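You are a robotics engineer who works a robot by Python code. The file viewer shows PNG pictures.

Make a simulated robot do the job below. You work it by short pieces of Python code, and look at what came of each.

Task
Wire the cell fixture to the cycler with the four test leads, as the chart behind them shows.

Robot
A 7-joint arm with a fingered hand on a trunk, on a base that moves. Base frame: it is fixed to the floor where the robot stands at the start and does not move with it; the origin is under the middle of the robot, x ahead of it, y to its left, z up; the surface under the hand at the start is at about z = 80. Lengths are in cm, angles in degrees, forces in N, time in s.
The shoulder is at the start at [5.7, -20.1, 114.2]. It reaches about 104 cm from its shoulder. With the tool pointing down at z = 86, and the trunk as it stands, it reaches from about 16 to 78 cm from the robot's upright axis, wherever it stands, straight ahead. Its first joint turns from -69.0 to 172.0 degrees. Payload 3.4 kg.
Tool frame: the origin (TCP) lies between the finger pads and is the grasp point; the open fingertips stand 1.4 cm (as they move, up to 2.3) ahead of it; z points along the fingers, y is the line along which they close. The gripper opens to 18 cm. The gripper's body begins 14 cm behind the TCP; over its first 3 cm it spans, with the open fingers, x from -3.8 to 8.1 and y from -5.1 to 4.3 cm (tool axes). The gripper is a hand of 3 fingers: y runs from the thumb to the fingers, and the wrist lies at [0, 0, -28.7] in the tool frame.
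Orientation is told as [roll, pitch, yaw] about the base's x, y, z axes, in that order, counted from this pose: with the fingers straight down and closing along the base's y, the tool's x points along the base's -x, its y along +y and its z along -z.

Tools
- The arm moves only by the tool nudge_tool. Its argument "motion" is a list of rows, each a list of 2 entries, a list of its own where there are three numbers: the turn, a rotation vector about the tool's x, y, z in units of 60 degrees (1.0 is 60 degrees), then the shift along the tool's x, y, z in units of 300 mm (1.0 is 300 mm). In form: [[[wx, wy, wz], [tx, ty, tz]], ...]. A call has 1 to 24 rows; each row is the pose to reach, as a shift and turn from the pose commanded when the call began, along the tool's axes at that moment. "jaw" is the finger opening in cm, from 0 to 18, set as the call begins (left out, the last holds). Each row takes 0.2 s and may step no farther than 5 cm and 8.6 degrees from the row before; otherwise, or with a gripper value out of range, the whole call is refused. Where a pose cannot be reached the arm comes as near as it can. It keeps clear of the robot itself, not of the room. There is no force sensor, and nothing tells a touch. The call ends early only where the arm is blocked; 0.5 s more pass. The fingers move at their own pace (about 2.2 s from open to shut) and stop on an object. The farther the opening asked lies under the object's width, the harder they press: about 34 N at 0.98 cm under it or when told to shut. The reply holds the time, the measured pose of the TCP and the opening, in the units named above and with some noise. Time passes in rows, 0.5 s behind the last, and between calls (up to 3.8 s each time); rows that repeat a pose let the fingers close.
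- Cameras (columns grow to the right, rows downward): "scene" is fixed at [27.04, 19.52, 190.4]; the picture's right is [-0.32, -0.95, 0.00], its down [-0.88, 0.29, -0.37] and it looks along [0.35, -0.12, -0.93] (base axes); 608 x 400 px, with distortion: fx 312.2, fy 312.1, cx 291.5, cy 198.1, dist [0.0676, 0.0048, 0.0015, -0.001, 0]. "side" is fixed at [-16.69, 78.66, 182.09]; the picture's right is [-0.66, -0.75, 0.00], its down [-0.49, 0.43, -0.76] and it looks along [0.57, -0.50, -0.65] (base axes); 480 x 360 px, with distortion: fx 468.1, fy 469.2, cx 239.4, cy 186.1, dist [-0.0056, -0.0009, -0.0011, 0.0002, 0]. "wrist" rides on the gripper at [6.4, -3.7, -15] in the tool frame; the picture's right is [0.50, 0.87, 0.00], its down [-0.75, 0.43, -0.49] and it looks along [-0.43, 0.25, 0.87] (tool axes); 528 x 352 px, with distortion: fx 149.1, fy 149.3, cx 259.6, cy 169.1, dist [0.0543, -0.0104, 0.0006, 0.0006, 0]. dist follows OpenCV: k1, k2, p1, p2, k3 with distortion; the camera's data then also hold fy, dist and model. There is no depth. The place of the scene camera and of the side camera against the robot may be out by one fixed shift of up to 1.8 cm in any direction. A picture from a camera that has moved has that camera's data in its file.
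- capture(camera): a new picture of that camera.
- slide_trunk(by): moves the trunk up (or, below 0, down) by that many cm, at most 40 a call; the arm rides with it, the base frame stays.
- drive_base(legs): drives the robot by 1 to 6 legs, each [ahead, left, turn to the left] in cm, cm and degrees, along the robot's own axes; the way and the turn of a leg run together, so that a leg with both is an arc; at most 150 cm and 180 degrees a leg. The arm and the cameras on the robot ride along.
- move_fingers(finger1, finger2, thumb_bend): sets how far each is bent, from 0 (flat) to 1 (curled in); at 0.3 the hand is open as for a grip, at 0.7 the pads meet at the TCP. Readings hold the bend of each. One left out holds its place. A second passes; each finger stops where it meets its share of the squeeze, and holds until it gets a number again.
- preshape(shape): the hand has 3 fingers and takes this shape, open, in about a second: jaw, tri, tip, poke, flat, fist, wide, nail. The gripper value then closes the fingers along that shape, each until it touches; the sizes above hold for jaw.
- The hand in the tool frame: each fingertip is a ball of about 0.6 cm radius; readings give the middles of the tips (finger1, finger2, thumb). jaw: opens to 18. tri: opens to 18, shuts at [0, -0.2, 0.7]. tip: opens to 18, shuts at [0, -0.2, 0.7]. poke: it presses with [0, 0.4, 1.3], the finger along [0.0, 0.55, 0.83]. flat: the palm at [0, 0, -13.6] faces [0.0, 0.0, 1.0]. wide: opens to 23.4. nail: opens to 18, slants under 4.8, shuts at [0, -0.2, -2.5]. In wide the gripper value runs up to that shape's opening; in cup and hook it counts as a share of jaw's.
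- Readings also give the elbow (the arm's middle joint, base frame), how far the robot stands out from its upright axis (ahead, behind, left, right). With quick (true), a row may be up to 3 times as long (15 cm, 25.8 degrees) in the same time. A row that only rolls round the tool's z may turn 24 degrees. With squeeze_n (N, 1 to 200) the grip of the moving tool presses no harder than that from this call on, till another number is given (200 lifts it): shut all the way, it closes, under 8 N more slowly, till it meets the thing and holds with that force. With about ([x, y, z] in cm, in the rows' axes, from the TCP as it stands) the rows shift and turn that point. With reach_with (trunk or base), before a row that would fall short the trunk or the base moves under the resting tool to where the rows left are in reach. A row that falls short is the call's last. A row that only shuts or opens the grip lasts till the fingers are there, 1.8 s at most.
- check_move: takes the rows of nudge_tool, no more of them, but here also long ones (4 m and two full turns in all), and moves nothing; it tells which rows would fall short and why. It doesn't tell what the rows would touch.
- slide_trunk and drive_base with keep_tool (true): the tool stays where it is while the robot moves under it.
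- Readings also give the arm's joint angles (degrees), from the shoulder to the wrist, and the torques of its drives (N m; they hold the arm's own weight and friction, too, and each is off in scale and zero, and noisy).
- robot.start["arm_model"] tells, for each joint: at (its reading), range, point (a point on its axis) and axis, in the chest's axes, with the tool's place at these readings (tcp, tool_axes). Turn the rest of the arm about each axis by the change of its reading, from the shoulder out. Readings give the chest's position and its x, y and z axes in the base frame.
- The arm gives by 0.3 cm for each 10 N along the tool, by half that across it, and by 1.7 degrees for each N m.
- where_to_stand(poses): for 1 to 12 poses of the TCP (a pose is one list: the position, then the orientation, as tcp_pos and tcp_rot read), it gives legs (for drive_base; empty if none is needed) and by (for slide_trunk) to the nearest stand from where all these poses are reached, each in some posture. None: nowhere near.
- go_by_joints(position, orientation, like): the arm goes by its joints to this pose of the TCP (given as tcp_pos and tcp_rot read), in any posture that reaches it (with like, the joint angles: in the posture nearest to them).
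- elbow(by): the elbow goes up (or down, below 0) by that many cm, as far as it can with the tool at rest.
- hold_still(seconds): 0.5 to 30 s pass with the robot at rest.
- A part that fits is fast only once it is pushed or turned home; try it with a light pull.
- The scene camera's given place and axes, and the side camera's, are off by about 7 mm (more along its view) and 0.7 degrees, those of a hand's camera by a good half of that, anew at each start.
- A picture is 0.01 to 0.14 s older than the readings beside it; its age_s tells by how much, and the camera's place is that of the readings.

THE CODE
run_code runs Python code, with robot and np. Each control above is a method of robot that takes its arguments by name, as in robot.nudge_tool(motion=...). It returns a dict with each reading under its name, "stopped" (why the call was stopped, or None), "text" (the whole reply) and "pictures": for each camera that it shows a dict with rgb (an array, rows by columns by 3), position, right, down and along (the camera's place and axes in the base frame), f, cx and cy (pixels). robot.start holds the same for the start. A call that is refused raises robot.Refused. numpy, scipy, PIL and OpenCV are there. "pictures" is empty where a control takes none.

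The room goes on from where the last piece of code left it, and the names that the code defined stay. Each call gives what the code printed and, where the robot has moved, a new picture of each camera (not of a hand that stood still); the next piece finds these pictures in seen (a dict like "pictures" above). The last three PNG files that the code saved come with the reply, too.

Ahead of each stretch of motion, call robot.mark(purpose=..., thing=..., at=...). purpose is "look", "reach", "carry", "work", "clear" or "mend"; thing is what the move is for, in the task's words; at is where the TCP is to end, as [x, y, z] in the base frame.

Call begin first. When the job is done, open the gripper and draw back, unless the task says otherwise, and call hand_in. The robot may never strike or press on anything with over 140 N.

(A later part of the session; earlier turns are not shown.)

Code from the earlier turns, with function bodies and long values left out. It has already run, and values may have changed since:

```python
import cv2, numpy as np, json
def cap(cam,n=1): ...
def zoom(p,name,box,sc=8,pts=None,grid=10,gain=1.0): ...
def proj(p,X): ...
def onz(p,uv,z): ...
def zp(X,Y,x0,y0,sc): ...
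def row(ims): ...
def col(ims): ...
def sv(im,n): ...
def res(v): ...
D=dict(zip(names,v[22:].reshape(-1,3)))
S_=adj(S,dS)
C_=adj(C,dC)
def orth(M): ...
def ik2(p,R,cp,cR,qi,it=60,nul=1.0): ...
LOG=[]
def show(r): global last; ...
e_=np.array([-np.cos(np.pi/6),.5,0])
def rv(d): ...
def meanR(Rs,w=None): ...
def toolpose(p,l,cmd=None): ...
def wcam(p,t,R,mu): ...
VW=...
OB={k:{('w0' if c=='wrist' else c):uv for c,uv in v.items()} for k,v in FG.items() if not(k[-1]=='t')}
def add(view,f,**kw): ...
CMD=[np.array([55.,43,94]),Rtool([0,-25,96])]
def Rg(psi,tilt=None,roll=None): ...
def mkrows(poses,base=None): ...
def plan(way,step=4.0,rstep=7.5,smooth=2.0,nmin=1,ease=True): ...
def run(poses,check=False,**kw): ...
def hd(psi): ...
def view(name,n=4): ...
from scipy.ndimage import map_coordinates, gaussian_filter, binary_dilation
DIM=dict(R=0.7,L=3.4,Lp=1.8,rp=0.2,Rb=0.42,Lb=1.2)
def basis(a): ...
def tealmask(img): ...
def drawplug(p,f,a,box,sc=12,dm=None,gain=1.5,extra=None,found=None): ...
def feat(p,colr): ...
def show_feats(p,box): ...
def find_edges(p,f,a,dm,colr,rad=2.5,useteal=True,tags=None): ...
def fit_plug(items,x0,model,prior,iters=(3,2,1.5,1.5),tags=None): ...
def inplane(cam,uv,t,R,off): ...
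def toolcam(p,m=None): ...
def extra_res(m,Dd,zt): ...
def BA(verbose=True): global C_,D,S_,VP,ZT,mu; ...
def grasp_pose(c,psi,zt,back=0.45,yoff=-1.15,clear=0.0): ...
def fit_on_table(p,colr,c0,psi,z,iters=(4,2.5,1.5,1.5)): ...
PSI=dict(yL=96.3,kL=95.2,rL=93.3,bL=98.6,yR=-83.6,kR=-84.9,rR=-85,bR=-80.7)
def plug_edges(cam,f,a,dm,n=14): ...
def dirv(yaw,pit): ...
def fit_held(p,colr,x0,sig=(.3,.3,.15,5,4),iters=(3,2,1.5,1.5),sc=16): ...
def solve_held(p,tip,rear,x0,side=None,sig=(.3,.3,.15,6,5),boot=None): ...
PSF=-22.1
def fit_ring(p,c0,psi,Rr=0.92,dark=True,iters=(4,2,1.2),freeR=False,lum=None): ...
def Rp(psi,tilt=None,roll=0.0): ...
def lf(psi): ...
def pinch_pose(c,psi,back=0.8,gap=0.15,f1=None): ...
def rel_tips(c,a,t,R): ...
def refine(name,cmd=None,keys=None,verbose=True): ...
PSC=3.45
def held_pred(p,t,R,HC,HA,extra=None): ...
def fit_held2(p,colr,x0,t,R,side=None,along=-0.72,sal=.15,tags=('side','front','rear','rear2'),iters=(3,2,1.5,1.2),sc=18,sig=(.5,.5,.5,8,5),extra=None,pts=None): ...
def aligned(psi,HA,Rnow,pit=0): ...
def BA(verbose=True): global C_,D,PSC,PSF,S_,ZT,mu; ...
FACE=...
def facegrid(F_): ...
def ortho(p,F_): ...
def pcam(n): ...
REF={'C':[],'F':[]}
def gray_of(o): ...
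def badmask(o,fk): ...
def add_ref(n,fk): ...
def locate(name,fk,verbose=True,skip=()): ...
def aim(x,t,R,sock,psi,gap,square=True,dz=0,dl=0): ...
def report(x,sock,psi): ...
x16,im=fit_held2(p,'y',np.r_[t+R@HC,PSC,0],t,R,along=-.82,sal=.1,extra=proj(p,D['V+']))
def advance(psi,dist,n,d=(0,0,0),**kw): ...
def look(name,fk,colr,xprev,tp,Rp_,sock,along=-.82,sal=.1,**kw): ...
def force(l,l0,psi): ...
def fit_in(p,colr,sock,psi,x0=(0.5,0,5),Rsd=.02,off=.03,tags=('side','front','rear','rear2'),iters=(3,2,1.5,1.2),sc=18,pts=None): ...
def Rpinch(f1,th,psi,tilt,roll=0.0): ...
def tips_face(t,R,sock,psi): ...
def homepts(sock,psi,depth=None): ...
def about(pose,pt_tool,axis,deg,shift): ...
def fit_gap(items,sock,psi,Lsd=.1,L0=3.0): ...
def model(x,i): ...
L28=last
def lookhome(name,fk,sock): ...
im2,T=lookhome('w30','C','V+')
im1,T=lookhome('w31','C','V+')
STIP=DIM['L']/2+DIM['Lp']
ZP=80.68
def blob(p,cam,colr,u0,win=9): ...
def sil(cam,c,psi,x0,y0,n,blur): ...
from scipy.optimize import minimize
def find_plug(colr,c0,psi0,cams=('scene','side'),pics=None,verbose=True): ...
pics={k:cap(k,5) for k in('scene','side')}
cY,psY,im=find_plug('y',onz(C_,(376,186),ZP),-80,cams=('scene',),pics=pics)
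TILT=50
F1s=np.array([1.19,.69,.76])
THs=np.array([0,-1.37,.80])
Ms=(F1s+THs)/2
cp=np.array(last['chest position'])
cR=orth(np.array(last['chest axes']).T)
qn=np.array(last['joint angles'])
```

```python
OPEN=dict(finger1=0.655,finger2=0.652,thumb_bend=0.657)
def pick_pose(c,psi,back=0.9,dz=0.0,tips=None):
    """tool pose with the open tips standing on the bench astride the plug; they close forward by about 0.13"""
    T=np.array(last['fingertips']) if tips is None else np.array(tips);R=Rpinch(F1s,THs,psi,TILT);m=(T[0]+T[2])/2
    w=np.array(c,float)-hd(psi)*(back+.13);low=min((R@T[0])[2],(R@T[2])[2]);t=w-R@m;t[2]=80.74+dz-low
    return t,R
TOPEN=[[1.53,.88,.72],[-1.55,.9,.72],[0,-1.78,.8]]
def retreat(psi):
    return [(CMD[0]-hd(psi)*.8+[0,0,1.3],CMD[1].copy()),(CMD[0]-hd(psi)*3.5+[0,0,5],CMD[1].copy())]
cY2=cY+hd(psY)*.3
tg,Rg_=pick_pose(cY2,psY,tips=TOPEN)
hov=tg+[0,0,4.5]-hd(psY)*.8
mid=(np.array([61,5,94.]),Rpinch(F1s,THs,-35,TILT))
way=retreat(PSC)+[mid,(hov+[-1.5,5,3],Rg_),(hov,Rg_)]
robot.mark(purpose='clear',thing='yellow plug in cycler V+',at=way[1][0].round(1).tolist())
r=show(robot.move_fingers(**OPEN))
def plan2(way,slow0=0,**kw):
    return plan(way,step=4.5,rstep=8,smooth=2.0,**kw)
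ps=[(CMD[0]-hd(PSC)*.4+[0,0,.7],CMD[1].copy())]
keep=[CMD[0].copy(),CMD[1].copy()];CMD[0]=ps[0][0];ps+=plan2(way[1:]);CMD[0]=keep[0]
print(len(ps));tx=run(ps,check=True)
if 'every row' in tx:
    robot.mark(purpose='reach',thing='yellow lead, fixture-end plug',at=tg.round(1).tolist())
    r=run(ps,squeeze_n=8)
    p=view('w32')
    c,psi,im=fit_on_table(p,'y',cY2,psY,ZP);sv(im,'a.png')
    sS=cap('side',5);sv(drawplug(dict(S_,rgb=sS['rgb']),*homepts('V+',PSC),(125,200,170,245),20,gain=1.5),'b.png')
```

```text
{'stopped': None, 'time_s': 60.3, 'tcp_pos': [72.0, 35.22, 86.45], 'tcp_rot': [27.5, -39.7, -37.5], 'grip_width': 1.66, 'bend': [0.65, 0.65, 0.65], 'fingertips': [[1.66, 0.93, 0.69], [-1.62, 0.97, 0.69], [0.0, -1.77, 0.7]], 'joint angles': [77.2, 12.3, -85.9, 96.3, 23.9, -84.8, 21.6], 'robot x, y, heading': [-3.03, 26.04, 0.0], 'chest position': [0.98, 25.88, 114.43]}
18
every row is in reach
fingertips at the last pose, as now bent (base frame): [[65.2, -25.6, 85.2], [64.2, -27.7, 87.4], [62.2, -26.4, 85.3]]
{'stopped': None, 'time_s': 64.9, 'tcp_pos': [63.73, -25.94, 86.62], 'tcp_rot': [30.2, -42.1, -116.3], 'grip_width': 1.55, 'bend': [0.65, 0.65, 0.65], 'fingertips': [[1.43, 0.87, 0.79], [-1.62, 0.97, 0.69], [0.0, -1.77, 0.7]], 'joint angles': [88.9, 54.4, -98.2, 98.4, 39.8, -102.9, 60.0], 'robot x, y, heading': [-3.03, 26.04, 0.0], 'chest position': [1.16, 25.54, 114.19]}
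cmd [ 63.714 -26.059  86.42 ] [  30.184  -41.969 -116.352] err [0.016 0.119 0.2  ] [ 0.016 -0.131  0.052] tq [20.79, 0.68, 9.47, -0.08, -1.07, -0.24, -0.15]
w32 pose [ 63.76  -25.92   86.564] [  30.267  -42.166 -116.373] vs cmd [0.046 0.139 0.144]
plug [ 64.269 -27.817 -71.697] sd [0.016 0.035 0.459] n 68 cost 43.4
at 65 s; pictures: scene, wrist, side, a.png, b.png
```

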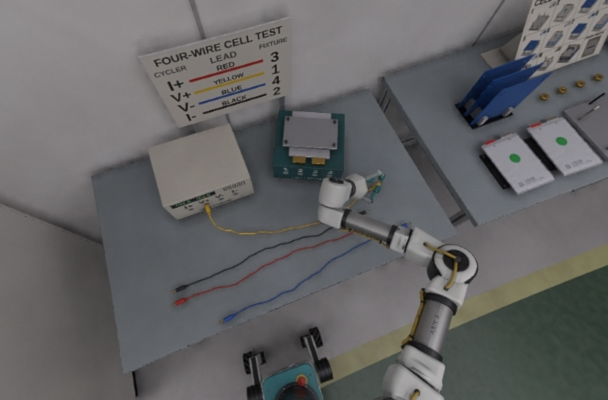

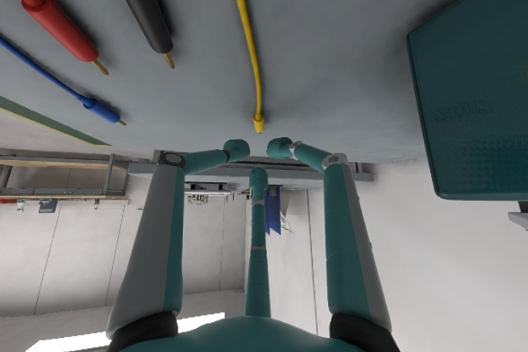

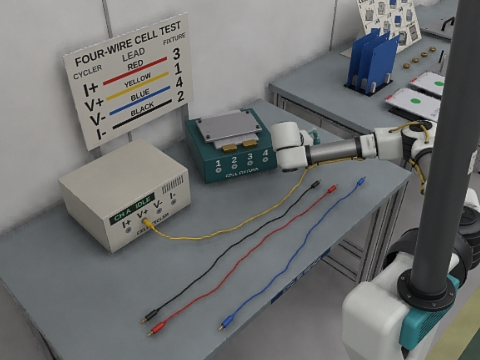

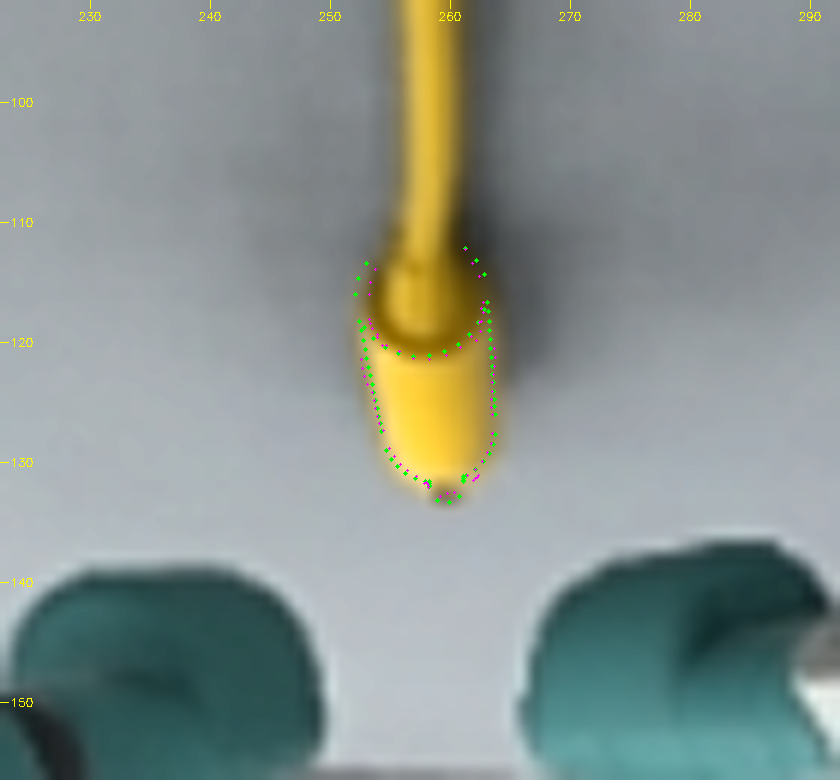

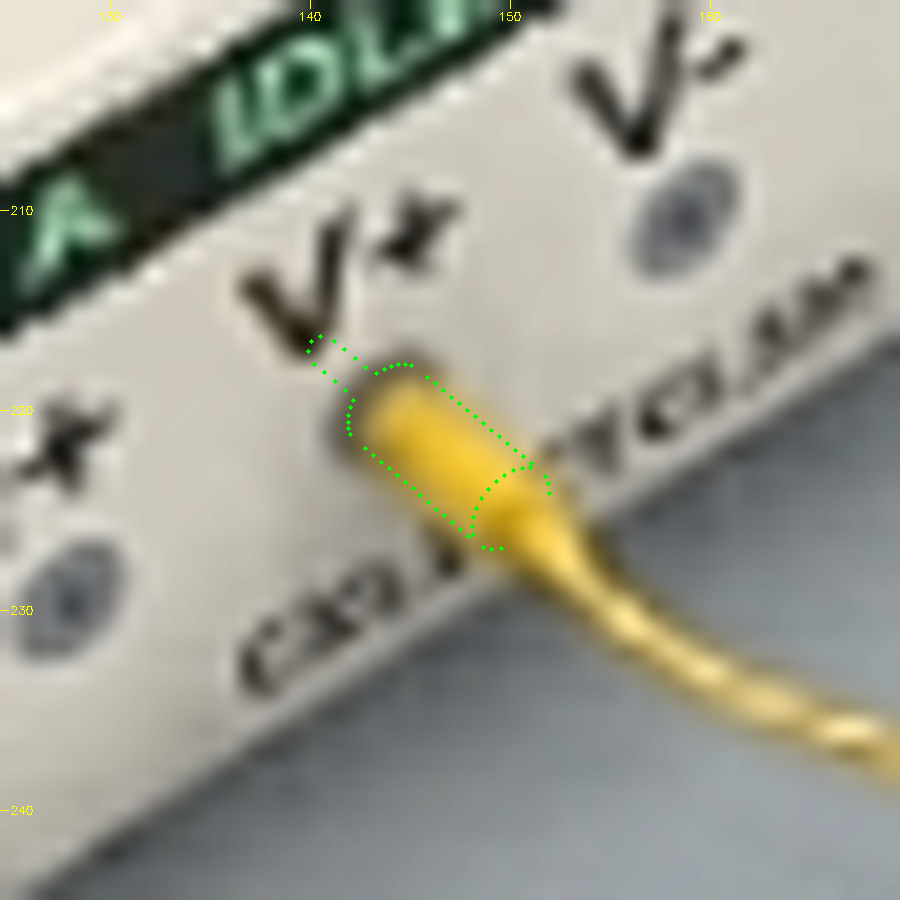

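```python
for k in('kR','rR','bR'):
    cc_,pp_,im_=fit_on_table(p,k[0],D[k],PSI[k],ZP);print(k,D[k],PSI[k])
def descend(c,psi,name,colr,dz=0.0):
    t,R=VW[name][1:];off=t-CMD[0];tg,Rg_=pick_pose(c,psi,dz=dz);dR=R@CMD[1].T
    off=np.r_[off[:2]*.8,.5*off[2]+.05];cm=tg-off
    r=run(plan([(cm+[0,0,1.6]-hd(psi)*.1,dR.T@Rg_),(cm,dR.T@Rg_)],step=1.8,rstep=4,smooth=.5))
    return cm
def check_pinch(name,colr,c,psi,along=None):
    """pose of the plug relative to the tips, the distance along the plug being taken from the arm"""
    p=view(name);t,R=VW[name][1:];T=np.array(last['fingertips'])@R.T+t;m=(T[0]+T[2])/2
    al=(m-c)@hd(psi) if along is None else along
    x,im=fit_held2(p,colr,np.r_[c,psi,0],t,R,along=al,sal=.08,sig=(.5,.5,.3,5,1.0));return x,im,t,R,p
cP,psP=c.copy(),psi
cm=descend(cP,psP,'w32','y')
x,im,t,R,p=check_pinch('w33','y',cP,psP);sv(im,'a.png')
```

```text
plug [ 55.493 -18.167 -85.62 ] sd [0.01  0.012 0.469] n 44 cost 39.3
kR [ 55.46  -18.237  80.603] -84.9
plug [ 50.288 -20.431 -86.976] sd [0.007 0.007 0.232] n 57 cost 25.9
rR [ 50.246 -20.541  80.612] -85
plug [ 46.31  -30.458 -83.3  ] sd [0.015 0.026 0.492] n 64 cost 37.7
bR [ 46.257 -30.72   80.603] -80.7
{'stopped': None, 'time_s': 66.3, 'tcp_pos': [63.95, -27.01, 81.78], 'tcp_rot': [30.0, -41.6, -114.1], 'grip_width': 1.52, 'bend': [0.65, 0.65, 0.65], 'fingertips': [[1.5, 0.88, 0.69], [-1.62, 0.97, 0.69], [0.02, -1.74, 0.72]], 'joint angles': [85.2, 54.9, -100.2, 96.3, 37.0, -96.5, 61.0], 'robot x, y, heading': [-3.03, 26.04, 0.0], 'chest position': [0.98, 25.62, 114.39]}
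cmd [ 63.943 -26.91   81.757] [  30.113  -41.77  -113.958] err [ 0.007 -0.1    0.023] [-0.113  0.17  -0.142] tq [19.16, 1.63, 7.34, 0.35, -0.42, 0.32, -0.05]
w33 pose [ 64.003 -26.932  81.779] [  29.933  -41.591 -114.066] vs cmd [ 0.061 -0.022  0.023]
held [ 64.35  -27.796  80.64  -72.576  -0.079   0.604] sd [0.024 0.076 0.031 0.443 0.527 0.01 ] n 56 cost 22.8 tip [ 65.332 -30.925  80.636] [[258.916 160.602]]
tips (along,left,up) f1,f2,thumb: [[-0.96, 1.43, 0.02], [0.82, -0.04, 2.13], [-0.96, -1.58, 0.01]]
at 66 s; pictures: scene, wrist, side, a.png
```

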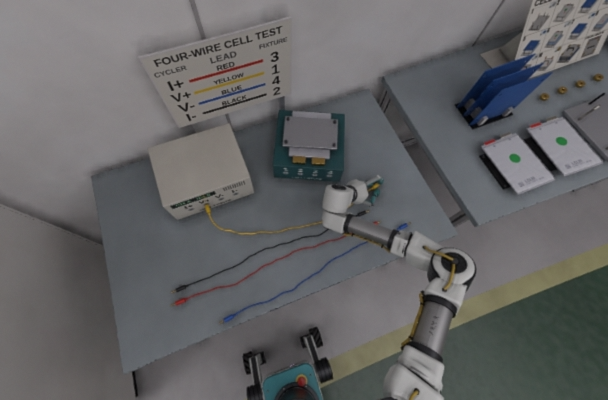

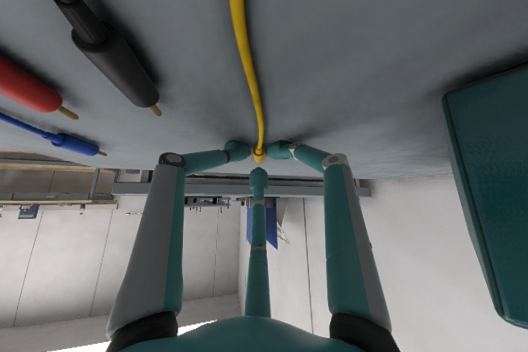

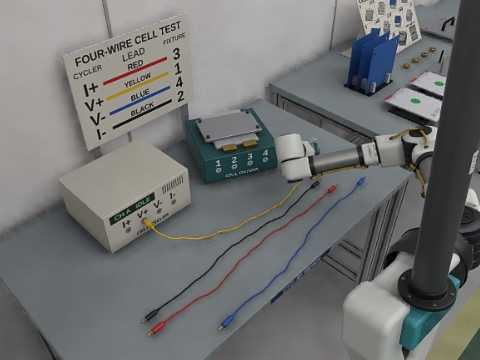

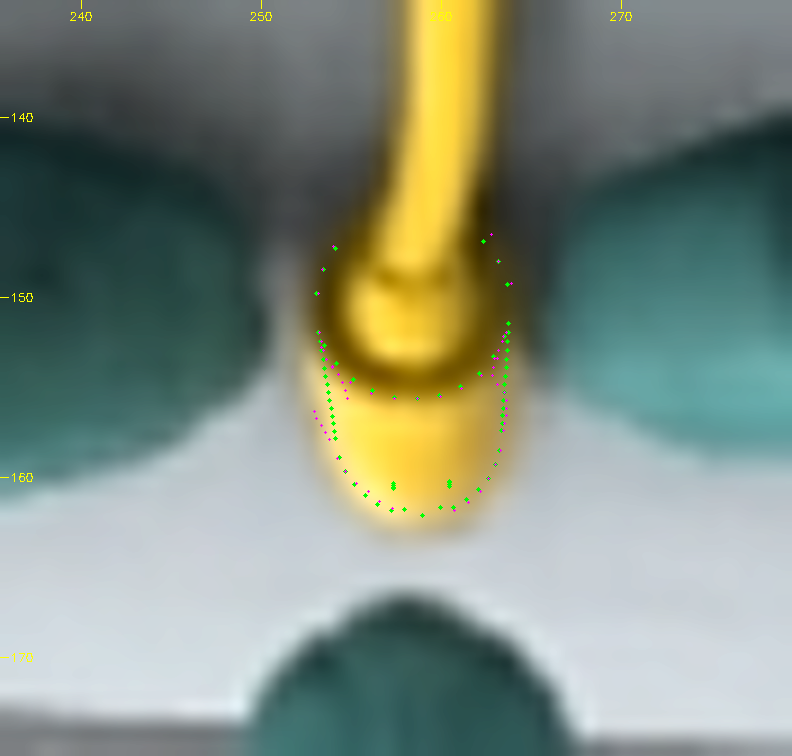

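```python
r=show(robot.move_fingers(finger1=0.72,thumb_bend=0.72))
x34,im1,t,R,p=check_pinch('w34','y',x[:3],x[3])
T=np.array(last['fingertips']);gap=np.linalg.norm(T[0]-T[2]);print('tip distance',gap)
sv(im1,'a.png')
```

```text
{'stopped': None, 'time_s': 67.3, 'tcp_pos': [63.95, -26.99, 81.79], 'tcp_rot': [29.9, -41.6, -114.0], 'grip_width': 0.83, 'bend': [0.68, 0.65, 0.67], 'fingertips': [[0.91, 0.67, 0.6], [-1.62, 0.97, 0.69], [-0.01, -1.52, 0.84]], 'joint angles': [85.3, 54.9, -100.2, 96.3, 37.1, -96.5, 60.9], 'robot x, y, heading': [-3.04, 26.04, 0.0], 'chest position': [0.96, 25.65, 114.38]}
w34 pose [ 64.004 -26.91   81.783] [  29.837  -41.593 -113.977] vs cmd [0.062 0.    0.026]
held [ 64.194 -27.851  80.685 -75.214  -1.57    0.622] sd [0.025 0.076 0.035 0.654 0.601 0.016] n 40 cost 13.5 tip [ 65.031 -31.021  80.595] [[256.706 160.392]]
tips (along,left,up) f1,f2,thumb: [[-0.85, 1.09, 0.33], [0.73, 0.17, 2.11], [-0.75, -1.27, -0.03]]
tip distance 2.387488219866226
at 68 s; pictures: scene, wrist, side, a.png
```

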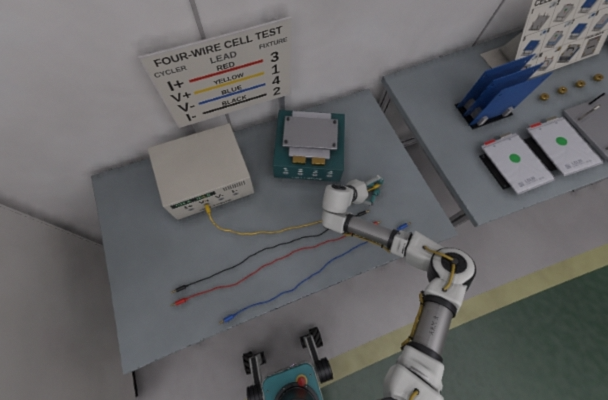

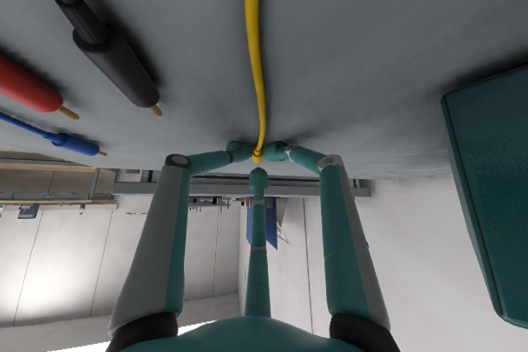

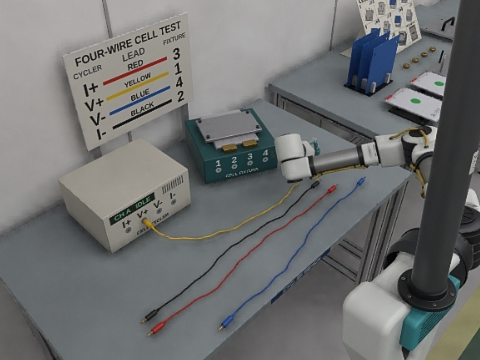

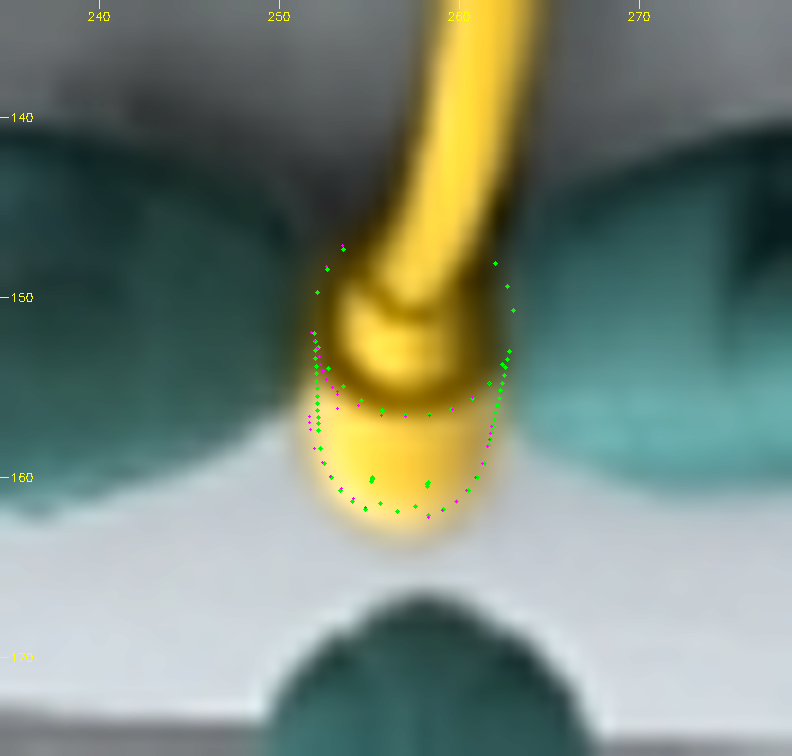

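```python
def carry(x,t,R,sock,psi,vias,gap=2.6,lift=(.6,1.4,2.6)):
    HC=(x[:3]-t)@R;HA=dirv(*x[3:5])@R;R2=aligned(psi,HA,R);t2=D[sock]-hd(psi)*gap-R2@(HC+HA*STIP)
    ps=[(CMD[0]+[0,0,z],CMD[1].copy()) for z in lift];keep=CMD[0].copy();CMD[0]=ps[-1][0]
    way=[(keep+[0,0,5.5],CMD[1].copy())]+[(np.array(v,float),aligned(h,HA,R)) for v,h in vias]+[(t2-hd(psi)*1.5+[0,0,.2],R2),(t2,R2)]
    ps+=plan(way,step=3.8,rstep=7.5,smooth=2.0);CMD[0]=keep
    return ps
x_,t_,R_=x34,t,R
ps=carry(x_,t_,R_,'1',PSF,[([63,-12,88.5],-50)]);print(len(ps));tx=run(ps,check=True)
if 'every row' in tx:
    robot.mark(purpose='carry',thing='yellow lead plug to fixture socket 1',at=ps[-1][0].round(1).tolist())
    r=run(ps)
    view('w35');p,obs=refine('w35');t,R=VP['w35']
    HC=(x_[:3]-t_)@R_
    x35,im=fit_held2(p,'y',np.r_[t+R@HC,PSF,0],t,R,along=-.8,sal=.08,extra=proj(p,D['1']));report(x35,'1',PSF)
    sv(im,'a.png');zoom(p,'b.png',(130,110,380,250),5,pts=proj(p,[D[k] for k in '123']))
```

```text
15
every row is in reach
fingertips at the last pose, as now bent (base frame): [[72.4, 8.0, 85.6], [73.5, 6.5, 87.4], [71.6, 5.8, 85.4]]
{'stopped': None, 'time_s': 71.9, 'tcp_pos': [71.91, 7.12, 86.36], 'tcp_rot': [31.3, -42.9, -62.3], 'grip_width': 0.82, 'bend': [0.67, 0.65, 0.69], 'fingertips': [[1.07, 0.57, 0.73], [-1.62, 0.97, 0.69], [-0.02, -1.43, 0.99]], 'joint angles': [89.4, 40.2, -103.2, 111.7, 25.8, -84.2, 43.0], 'robot x, y, heading': [-3.03, 26.04, 0.0], 'chest position': [1.01, 25.75, 114.37]}
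cmd [71.889  7.042 86.458] [ 31.177 -42.809 -61.985] err [ 0.021  0.078 -0.098] [ 0.123 -0.091 -0.315] tq [21.84, 0.19, 9.22, 1.07, -1.16, -0.16, -0.07]
w35 pose [71.829  7.2   86.343] [ 31.292 -42.908 -62.321] vs cmd [-0.06   0.158 -0.115]
w35 refined [71.845  7.256 86.336] d [ 0.015  0.056 -0.007  0.087 -0.001  0.004] cost 0.5 {'I-': np.int64(48), '1': np.int64(21), '4': np.int64(48)}
held [ 72.839   6.954  85.197 -13.663   2.824   0.666] sd [0.076 0.044 0.048 1.396 0.787 0.039] n 17 cost 5.8 tip [76.022  6.18  85.359] [[261.156 160.981]]
tips (along,left,up) f1,f2,thumb: [[-0.75, 1.05, 0.21], [0.78, -0.09, 2.14], [-0.84, -1.23, 0.03]]
TIP vs socket: along -2.72 left 0.83 up -0.03  yaw 8.7 pitch 2.8
at 72 s; pictures: scene, wrist, side, a.png, b.png
```

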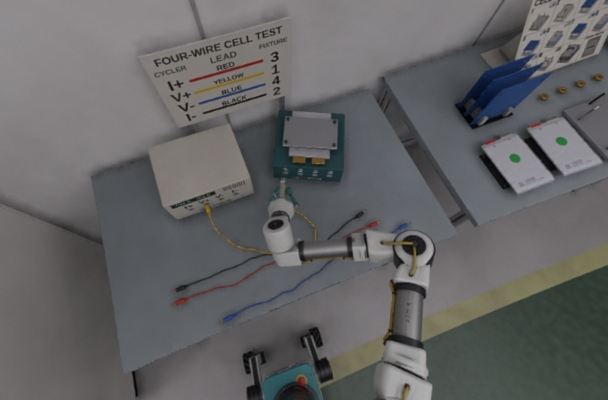

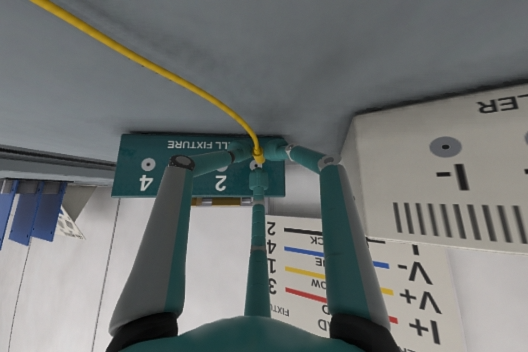

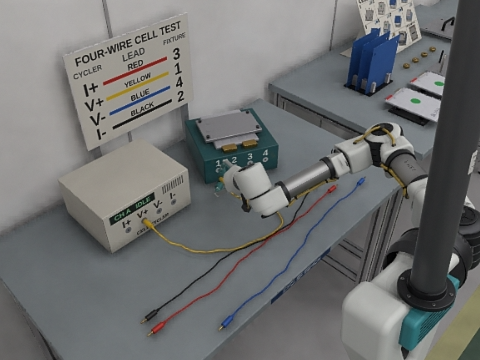

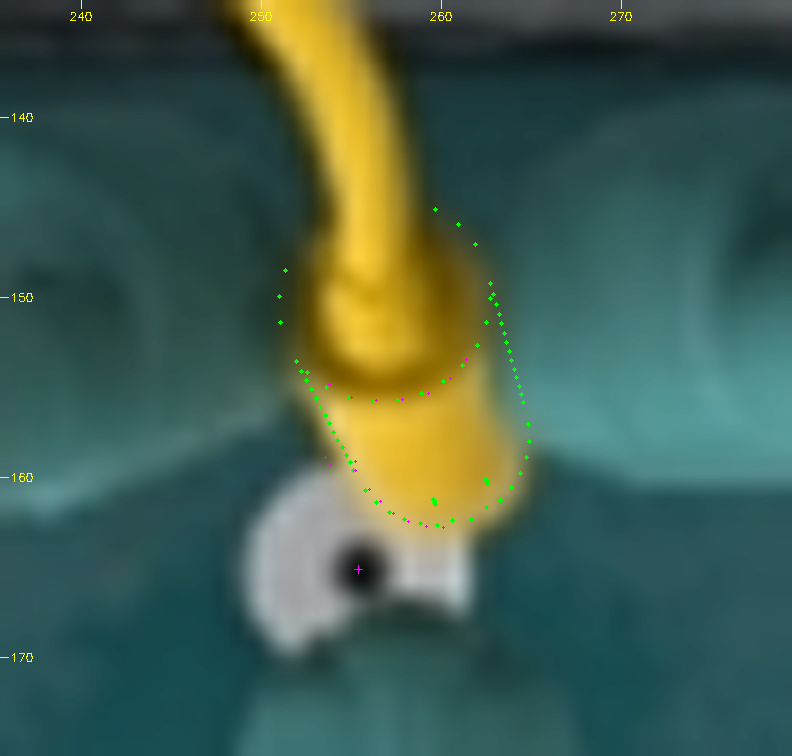

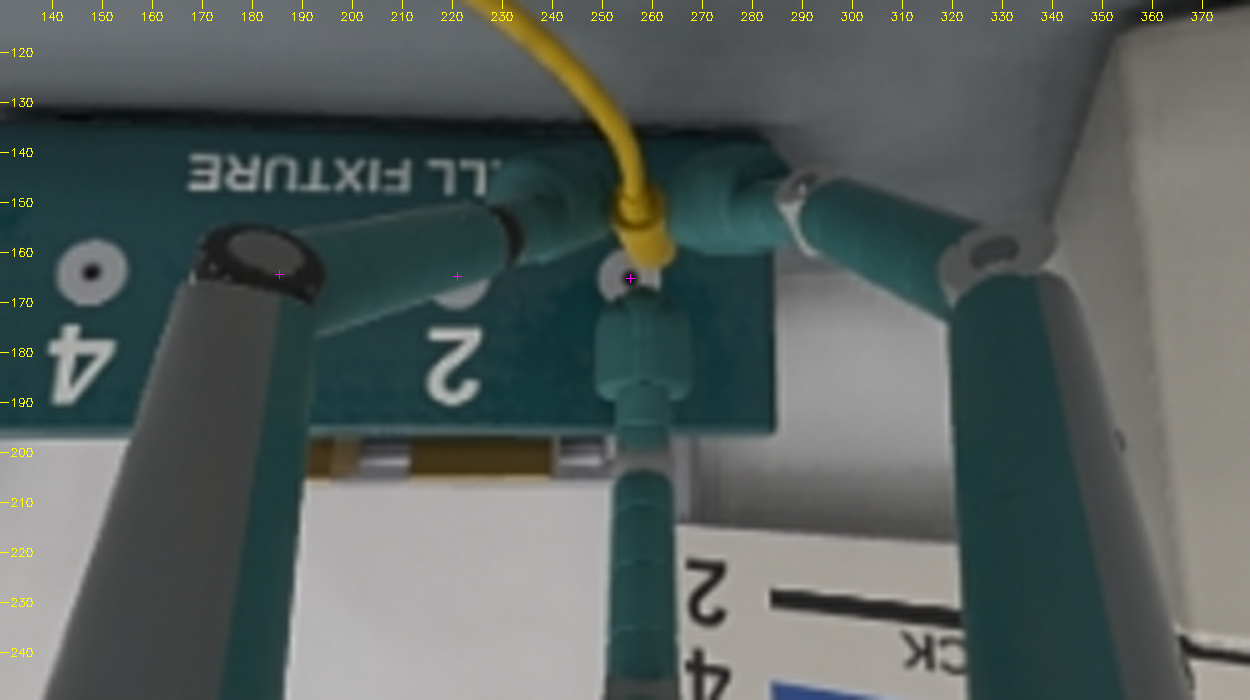

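```python
def capmask(p,uv,t,R):
    """pixels hidden by the finger caps, from the tip readings"""
    T=np.array(last['fingertips']);hid=np.zeros(len(uv),bool)
    for i,er in enumerate((np.array([.866,.5,0]),e_,np.array([0,-1.,0]))):
        d=er*np.sin(np.radians(38))+np.array([0,0,-np.cos(np.radians(38))]);o=er*np.cos(np.radians(38))+np.array([0,0,np.sin(np.radians(38))])
        for cpt,rad in((T[i],.62),(T[i]+d*.5+o*.45,1.05),(T[i]+d*1.2+o*.45,1.05)):
            X=t+R@cpt;u=proj(p,X)[0];hid|=np.linalg.norm(uv-u,axis=1)<rad*p['f']/((X-p['position'])@p['along'])+.8
    return hid
CAPS=None
def find_edges(p,f,a,dm,colr,rad=2.5,useteal=True,tags=None):
    P,T,G_=plug_edges(p,f,a,dm);uv=proj(p,P);tv=proj(p,P+T*.02)-uv;tv/=np.linalg.norm(tv,axis=1)[:,None];nv=np.c_[-tv[:,1],tv[:,0]]
    a=a/np.linalg.norm(a);sx=(P-f)@a;inner=f+np.outer(np.where(G_=='tip',dm['Lp']-.6,sx),a)
    nv*=np.sign(((uv-proj(p,inner))*nv).sum(1))[:,None];nv[G_=='rear']*=-1
    key='F'+colr
    if key not in p: p[key]=feat(p,colr);p['Fpin']=feat(p,'pin');p['Flum']=-feat(p,'k');p['teal']=tealmask(p['fl']).astype(float)
    ts=np.arange(-rad-1,rad+1.01,.125);out=np.full(len(P),np.nan);st=np.zeros(len(P))
    hid=capmask(p,uv,*CAPS) if CAPS else np.zeros(len(P),bool)
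    for i in range(len(P)):
        if tags and G_[i] not in tags: continue
        if hid[i] and G_[i]!='rear': continue
        im=p['Fpin'] if G_[i] in('pin','tip') else p['Flum'] if G_[i]=='rear' else p[key]
        xy=uv[i]+ts[:,None]*nv[i]
        if xy[:,0].min()<1 or xy[:,0].max()>526 or xy[:,1].min()<1 or xy[:,1].max()>350: continue
        if useteal and (not CAPS or G_[i]=='rear'):
            m=map_coordinates(p['teal'],[xy[:,1],xy[:,0]],order=1)
            if m[np.abs(ts)<2.1].max()>.3: continue
        pr=np.mean([map_coordinates(im,[xy[:,1]+o*tv[i,1],xy[:,0]+o*tv[i,0]],order=1) for o in(-.5,0,.5)],0)
        g=-np.gradient(gaussian_filter(pr,4),.125);gw=g*np.exp(-.5*(ts/(rad*1.0))**2);gw[np.abs(ts)>rad]=-9;j=np.argmax(gw)
        while 0<j<len(ts)-1 and max(g[j-1],g[j+1])>g[j]: j+=1 if g[j+1]>g[j-1] else -1
        if abs(ts[j])>rad or g[j]<0.02: continue
        out[i]=ts[j]+.125*.5*(g[j-1]-g[j+1])/(g[j-1]-2*g[j]+g[j+1]-1e-12);st[i]=g[j]
    ok=~np.isnan(out)
    return ok,uv+np.nan_to_num(out)[:,None]*nv,nv,G_
RPRI={'y':(.615,.02),'k':(.66,.03),'r':(.63,.025),'b':(.65,.03)}
def fit_held2(p,colr,x0,t,R,side=None,along=-0.8,sal=.08,tags=('side','front','rear','rear2'),iters=(3,2,1.5,1.2),sc=18,sig=(.5,.5,.5,10,6),extra=None,pts=None):
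    global CAPS
    def model(x,i): a=dirv(x[3],x[4]);return x[:3]+a*DIM['L']/2,a,dict(DIM,R=x[5])
    x0=np.r_[x0[:5],RPRI[colr][0]];T=np.array(last['fingertips'])@R.T+t;m=(T[0]+T[2])/2
    def prior(x):
        a=dirv(x[3],x[4]);r=[(x-x0)/np.r_[sig,RPRI[colr][1]],[((m-x[:3])@a-along)/sal]]
        for k,uv in side or []:r.append((proj(S_,x[:3]+a*k)[0]-uv)/.4)
        for k,uv,sg in pts or []:r.append((proj(p,x[:3]+a*k)[0]-uv)/sg)
        return np.concatenate(r)
    CAPS=(t,R);x,sd,E,o=fit_plug([(p,colr)],x0,model,prior,iters,tags=tags);CAPS=None
    f,a,dm=model(x,0);u=proj(p,x[:3])[0]
    print('held',x,'sd',sd,'n',E[0][0].sum(),'cost',round(o.cost,1),'tip px',proj(p,f+a*DIM['Lp']))
    rel_tips(x[:3],a,t,R)
    return x,drawplug(p,f,a,(u[0]-22,u[1]-20,u[0]+22,u[1]+22),sc,dm=dm,found=E[0][1][E[0][0]],extra=extra)
x35,im0=fit_held2(p,'y',x35,t,R,extra=proj(p,D['1']));report(x35,'1',PSF)
_,obs=refine('w35')
for k,(u,sg,nn) in obs.items():
    if nn>40:OB[k]['w35']=u
OB['1']['w35']=zp(360,570,236,133,18) if False else (255.65,165.2)
cams=BA(False);p=pcam('w35');t,R=VP['w35']
x35,im0=fit_held2(p,'y',x35,t,R,extra=proj(p,D['1']));report(x35,'1',PSF)
sv(im0,'a.png');sv(col([np.clip(ortho(pcam(n),FACE['F'])*1.3,0,255).astype(np.uint8) for n in('w15','w35','w27')]),'b.png')
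```

```text
held [ 72.834   6.978  85.266 -11.675   3.881   0.639] sd [0.077 0.039 0.037 1.237 0.833 0.023] n 28 cost 20.8 tip px [[262.232 162.194]]
tips (along,left,up) f1,f2,thumb: [[-0.7, 1.06, 0.15], [0.82, -0.14, 2.06], [-0.88, -1.22, -0.02]]
TIP vs socket: along -2.75 left 0.96 up 0.10  yaw 10.6 pitch 3.9
w35 refined [71.845  7.256 86.336] d [ 0.015  0.056 -0.007  0.087 -0.001  0.004] cost 0.5 {'I-': np.int64(48), '1': np.int64(21), '4': np.int64(48)}
cost 69.04049819367967 mu [ 0.303  0.122 -0.322  0.101  0.182  0.455] sd [0.044 0.027 0.058 0.059 0.07  0.07  0.078] ZT 79.95699112583976
PSC 3.3057214514911237 PSF -22.301329279880264 pitch 5.515470577309785 {'I+': [74.53, 40.96, 85.43], 'V+': [74.85, 35.45, 85.43], 'V-': [75.16, 29.94, 85.43], 'I-': [75.48, 24.44, 85.43], '1': [78.18, 4.4, 85.41], '2': [76.09, -0.71, 85.41], '3': [74.0, -5.81, 85.41], '4': [71.9, -10.91, 85.41]}
held [ 72.805   6.926  85.259 -10.788   3.61    0.656] sd [0.078 0.041 0.039 1.387 0.879 0.028] n 27 cost 18.2 tip px [[262.446 161.991]]
tips (along,left,up) f1,f2,thumb: [[-0.68, 1.08, 0.16], [0.82, -0.13, 2.08], [-0.9, -1.19, -0.01]]
TIP vs socket: along -2.73 left 0.96 up 0.06  yaw 11.5 pitch 3.6
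at 72 s; pictures: a.png, b.png
```

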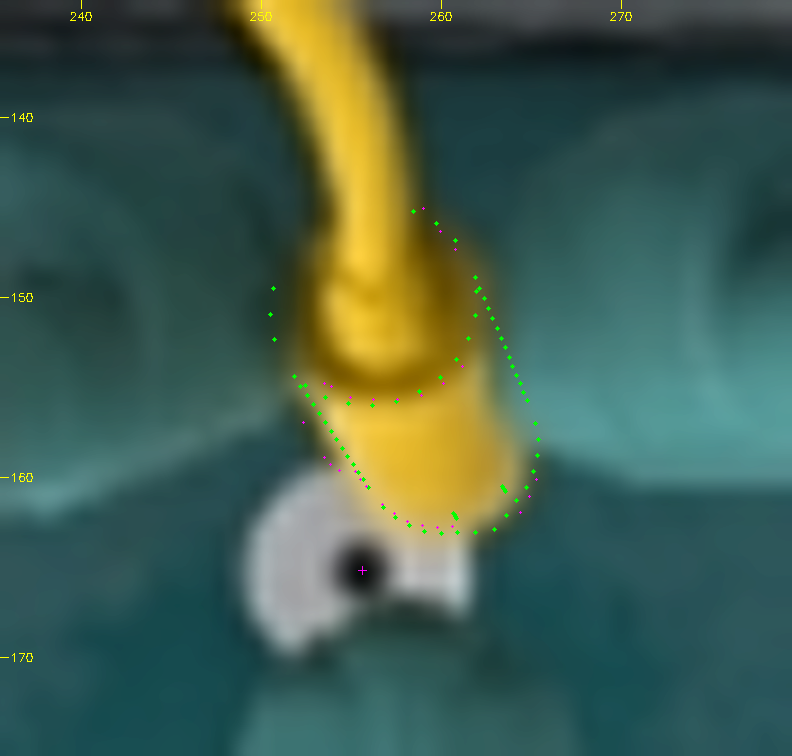

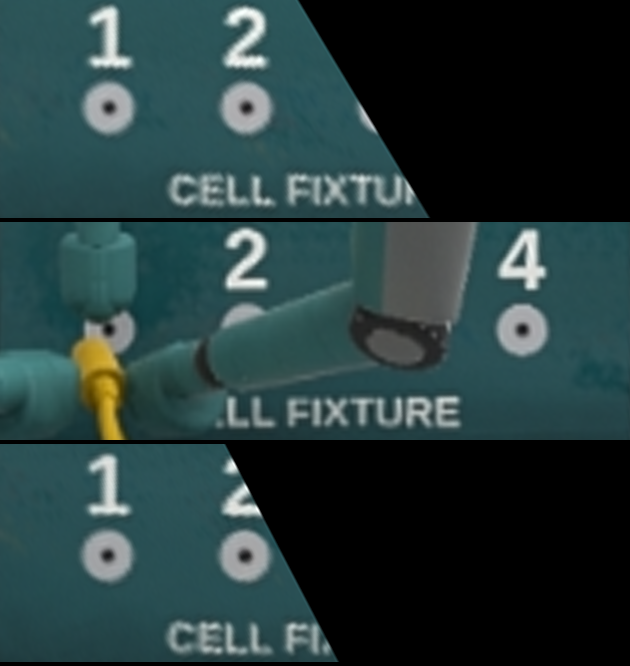

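```python
def feat(p,colr):
    f=p['fl'] if 'fl' in p else p['rgb'].astype(float);r,g,b=f[...,0],f[...,1],f[...,2];s_=r+g+b+25
    if colr=='y':return (.7*r+.3*g-b)/100
    if colr=='r':return (r-(g+b)/2)/100
    if colr=='b':return (b-(g*.8+r*.2))/60
    if colr=='k':return -np.log(s_)
    if colr=='pin':return (r-b)/s_*6
def fresh(n):
    p=wcam(VW[n][0],*(VP.get(n) or VW[n][1:]),mu)
    return {k:v for k,v in p.items() if k[0]!='F'}
lastkeep=last;RPRI['y']=(.66,.05);ims=[]
byt={l['time_s']:l for l in LOG}
for n,tm,x0,al in(('w33',66.3,np.r_[64.35,-27.8,80.64,-72,0],-.96),('w28',56.4,np.r_[D['V+']-hd(PSC)*1.5,PSC,2],-1.23),('w16',37.4,x16[:5],-.82),('w35',71.9,x35[:5],-.8)):
    last=byt[tm];t_,R_=VP.get(n) or VW[n][1:];xx,im=fit_held2(fresh(n),'y',x0,t_,R_,along=al,sc=9);ims.append(im)
    if n in('w28','w16'):report(xx,'V+',PSC)
last=lastkeep;sv(row(ims),'a.png');report(xx,'1',PSF)
FACE['F'].update(hi=5.6,lo=-5.6)
def badmask(o,fk):
    r,g,b=[gaussian_filter(o[...,i],2) for i in range(3)];s_=r+g+b
    bad=(s_<3)|((r-b)>.13*s_+6)|((b-g)>.1*s_+6)
    if fk=='C': bad|=((g-r)>0.22*g+3)&(np.abs(b-g)<0.12*g+2)&(g>42)
    return bad
def add_ref(n,fk,excl=()):
    o=ortho(pcam(n),FACE[fk]);g=cv2.GaussianBlur(gray_of(o),(0,0),1.5);bad=binary_dilation(badmask(o,fk),iterations=24);Gd=facegrid(FACE[fk])
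    m=(~bad).astype(np.uint8);m[:36]=0;m[-36:]=0;m[:,:36]=0;m[:,-36:]=0
    if fk=='F':
        z=Gd[...,2]-D['1'][2];y=(Gd-FACE[fk]['o']())@lf(PSF);m[(z>3.6)|(z<-3.7)|(np.abs(y)>10)]=0
        for y0,y1,z0,z1 in excl:m[(y>y0)&(y<y1)&(z>z0)&(z<z1)]=0
    c=cv2.goodFeaturesToTrack(g,60,.08,18,mask=m,blockSize=25)
    REF[fk].append((n,g,c[:,0].astype(int),Gd));print(n,len(c))
    im=np.clip(o*1.3,0,255).astype(np.uint8).copy()
    for q in c[:,0].astype(int):cv2.circle(im,tuple(int(v) for v in q),3,(255,0,255),-1)
    return im
REF['F']=[];REF['C']=[]
for n in('w7','w14','w8','w15','w20'):add_ref(n,'C')
sv(col([add_ref('w15','F'),add_ref('w35','F',excl=[(-7,13,-2.4,1.8),(-7,.5,1,6),(3,13,-6,6)])]),'b.png')
keep=VP['w35'];locate('w35','F');print(keep[0]);VP['w35']=keep
```

```text
held [ 64.337 -27.804  80.612 -72.274  -0.442   0.656] sd [0.024 0.076 0.034 0.498 0.638 0.011] n 55 cost 16.3 tip px [[258.92  160.669]]
tips (along,left,up) f1,f2,thumb: [[-0.95, 1.45, 0.05], [0.8, -0.03, 2.16], [-0.97, -1.56, 0.03]]
held [73.343 35.34  85.3    3.235  0.9    0.67 ] sd [0.079 0.009 0.038 0.481 0.752 0.01 ] n 54 cost 13.5 tip px [[258.822 163.576]]
tips (along,left,up) f1,f2,thumb: [[-1.18, 1.58, -0.07], [0.29, -0.11, 1.6], [-1.28, -1.76, -0.16]]
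TIP vs socket: along 1.77 left -0.03 up -0.08  yaw -0.1 pitch 0.9
held [71.065 35.241 85.431  3.318  0.595  0.624] sd [0.081 0.022 0.058 0.748 0.951 0.013] n 32 cost 4.6 tip px [[257.074 167.903]]
tips (along,left,up) f1,f2,thumb: [[-0.74, 1.24, -0.13], [0.88, 0.6, 1.23], [-0.92, -1.04, 0.41]]
TIP vs socket: along -0.51 left 0.01 up 0.03  yaw 0.0 pitch 0.6
held [ 72.811   6.889  85.258 -12.628   3.375   0.647] sd [0.076 0.032 0.03  0.752 0.65  0.015] n 31 cost 2.4 tip px [[261.485 161.946]]
tips (along,left,up) f1,f2,thumb: [[-0.73, 1.09, 0.16], [0.8, -0.08, 2.08], [-0.87, -1.19, -0.01]]
TIP vs socket: along -2.69 left 0.82 up 0.04  yaw 9.7 pitch 3.4
w7 29
w14 24
w8 23
w15 28
w20 24
w15 17
w35 15
w35 located [71.845  7.22  86.336] d [ 0.016  0.02  -0.008  0.013 -0.007  0.011] n 9 rms 0.05 vs cmd [-0.044  0.178 -0.123]
[71.821  7.219 86.347]
at 72 s; pictures: a.png, b.png
```

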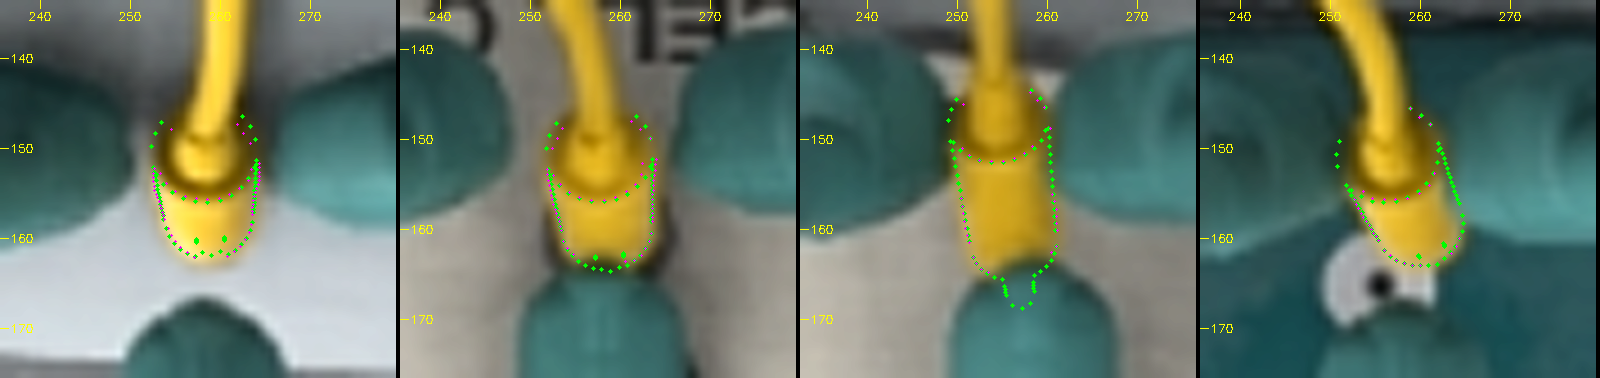

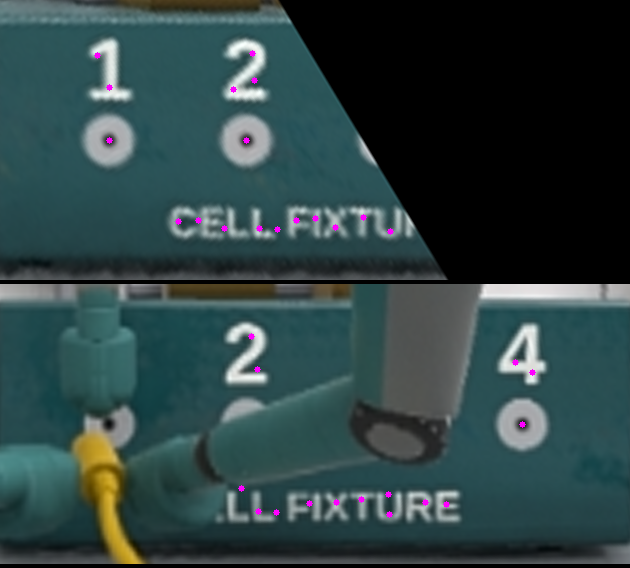

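```python
RPRI.update(y=(.655,.025),r=(.66,.025),b=(.66,.03),k=(.67,.03))
def approach(x,t,R,sock,psi,gap=.8,**kw):
    t2,R2=aim(x,t,R,sock,psi,gap)
    return run(plan([(t2-hd(psi)*.7,R2),(t2,R2)],step=1.1,rstep=5,smooth=.3),**kw)
x35=xx;t,R=VP['w35']
robot.mark(purpose='work',thing='yellow plug into fixture socket 1',at=(D['1']-hd(PSF)*2.4+[0,0,1]).round(1).tolist())
r=approach(x35,t,R,'1',PSF,squeeze_n=20);L0=last
x,t,R,p=look('w36','F','y',x35,t,R,'1',along=-.8,sal=.08)
```

```text
{'stopped': None, 'time_s': 73.1, 'tcp_pos': [73.63, 6.27, 86.67], 'tcp_rot': [27.9, -40.5, -69.4], 'grip_width': 0.83, 'bend': [0.67, 0.65, 0.7], 'fingertips': [[1.07, 0.57, 0.73], [-1.62, 0.97, 0.69], [0.03, -1.38, 1.13]], 'joint angles': [89.9, 34.8, -99.8, 103.6, 33.9, -89.5, 44.4], 'robot x, y, heading': [-3.03, 26.04, 0.0], 'chest position': [1.03, 25.78, 114.37]}
cmd [73.615  6.234 86.669] [ 27.806 -40.56  -69.415] err [0.015 0.036 0.001] [0.094 0.06  0.015] tq [22.94, 0.06, 9.42, 0.97, -1.29, 0.0, -0.03]
w36 pose [73.617  6.301 86.643] [ 27.854 -40.434 -69.416] vs cmd [ 0.002  0.067 -0.027]
w36 located [73.698  6.285 86.542] d [ 0.082 -0.015 -0.1   -0.042 -0.003 -0.003] n 23 rms 0.06 vs cmd [ 0.084  0.051 -0.127]
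held [ 74.626   5.862  85.372 -19.339   0.853   0.645] sd [0.07  0.043 0.034 0.79  0.642 0.014] n 31 cost 2.8 tip px [[262.997 162.249]]
tips (along,left,up) f1,f2,thumb: [[-0.73, 1.07, 0.2], [0.78, -0.17, 2.09], [-0.88, -1.15, -0.09]]
TIP vs socket: along -0.57 left 0.18 up 0.01  yaw 3.0 pitch 0.9
in tool [0.21  0.001 1.538] before [ 0.189 -0.063  1.495]
at 73 s; pictures: scene, wrist, side, a.png
```

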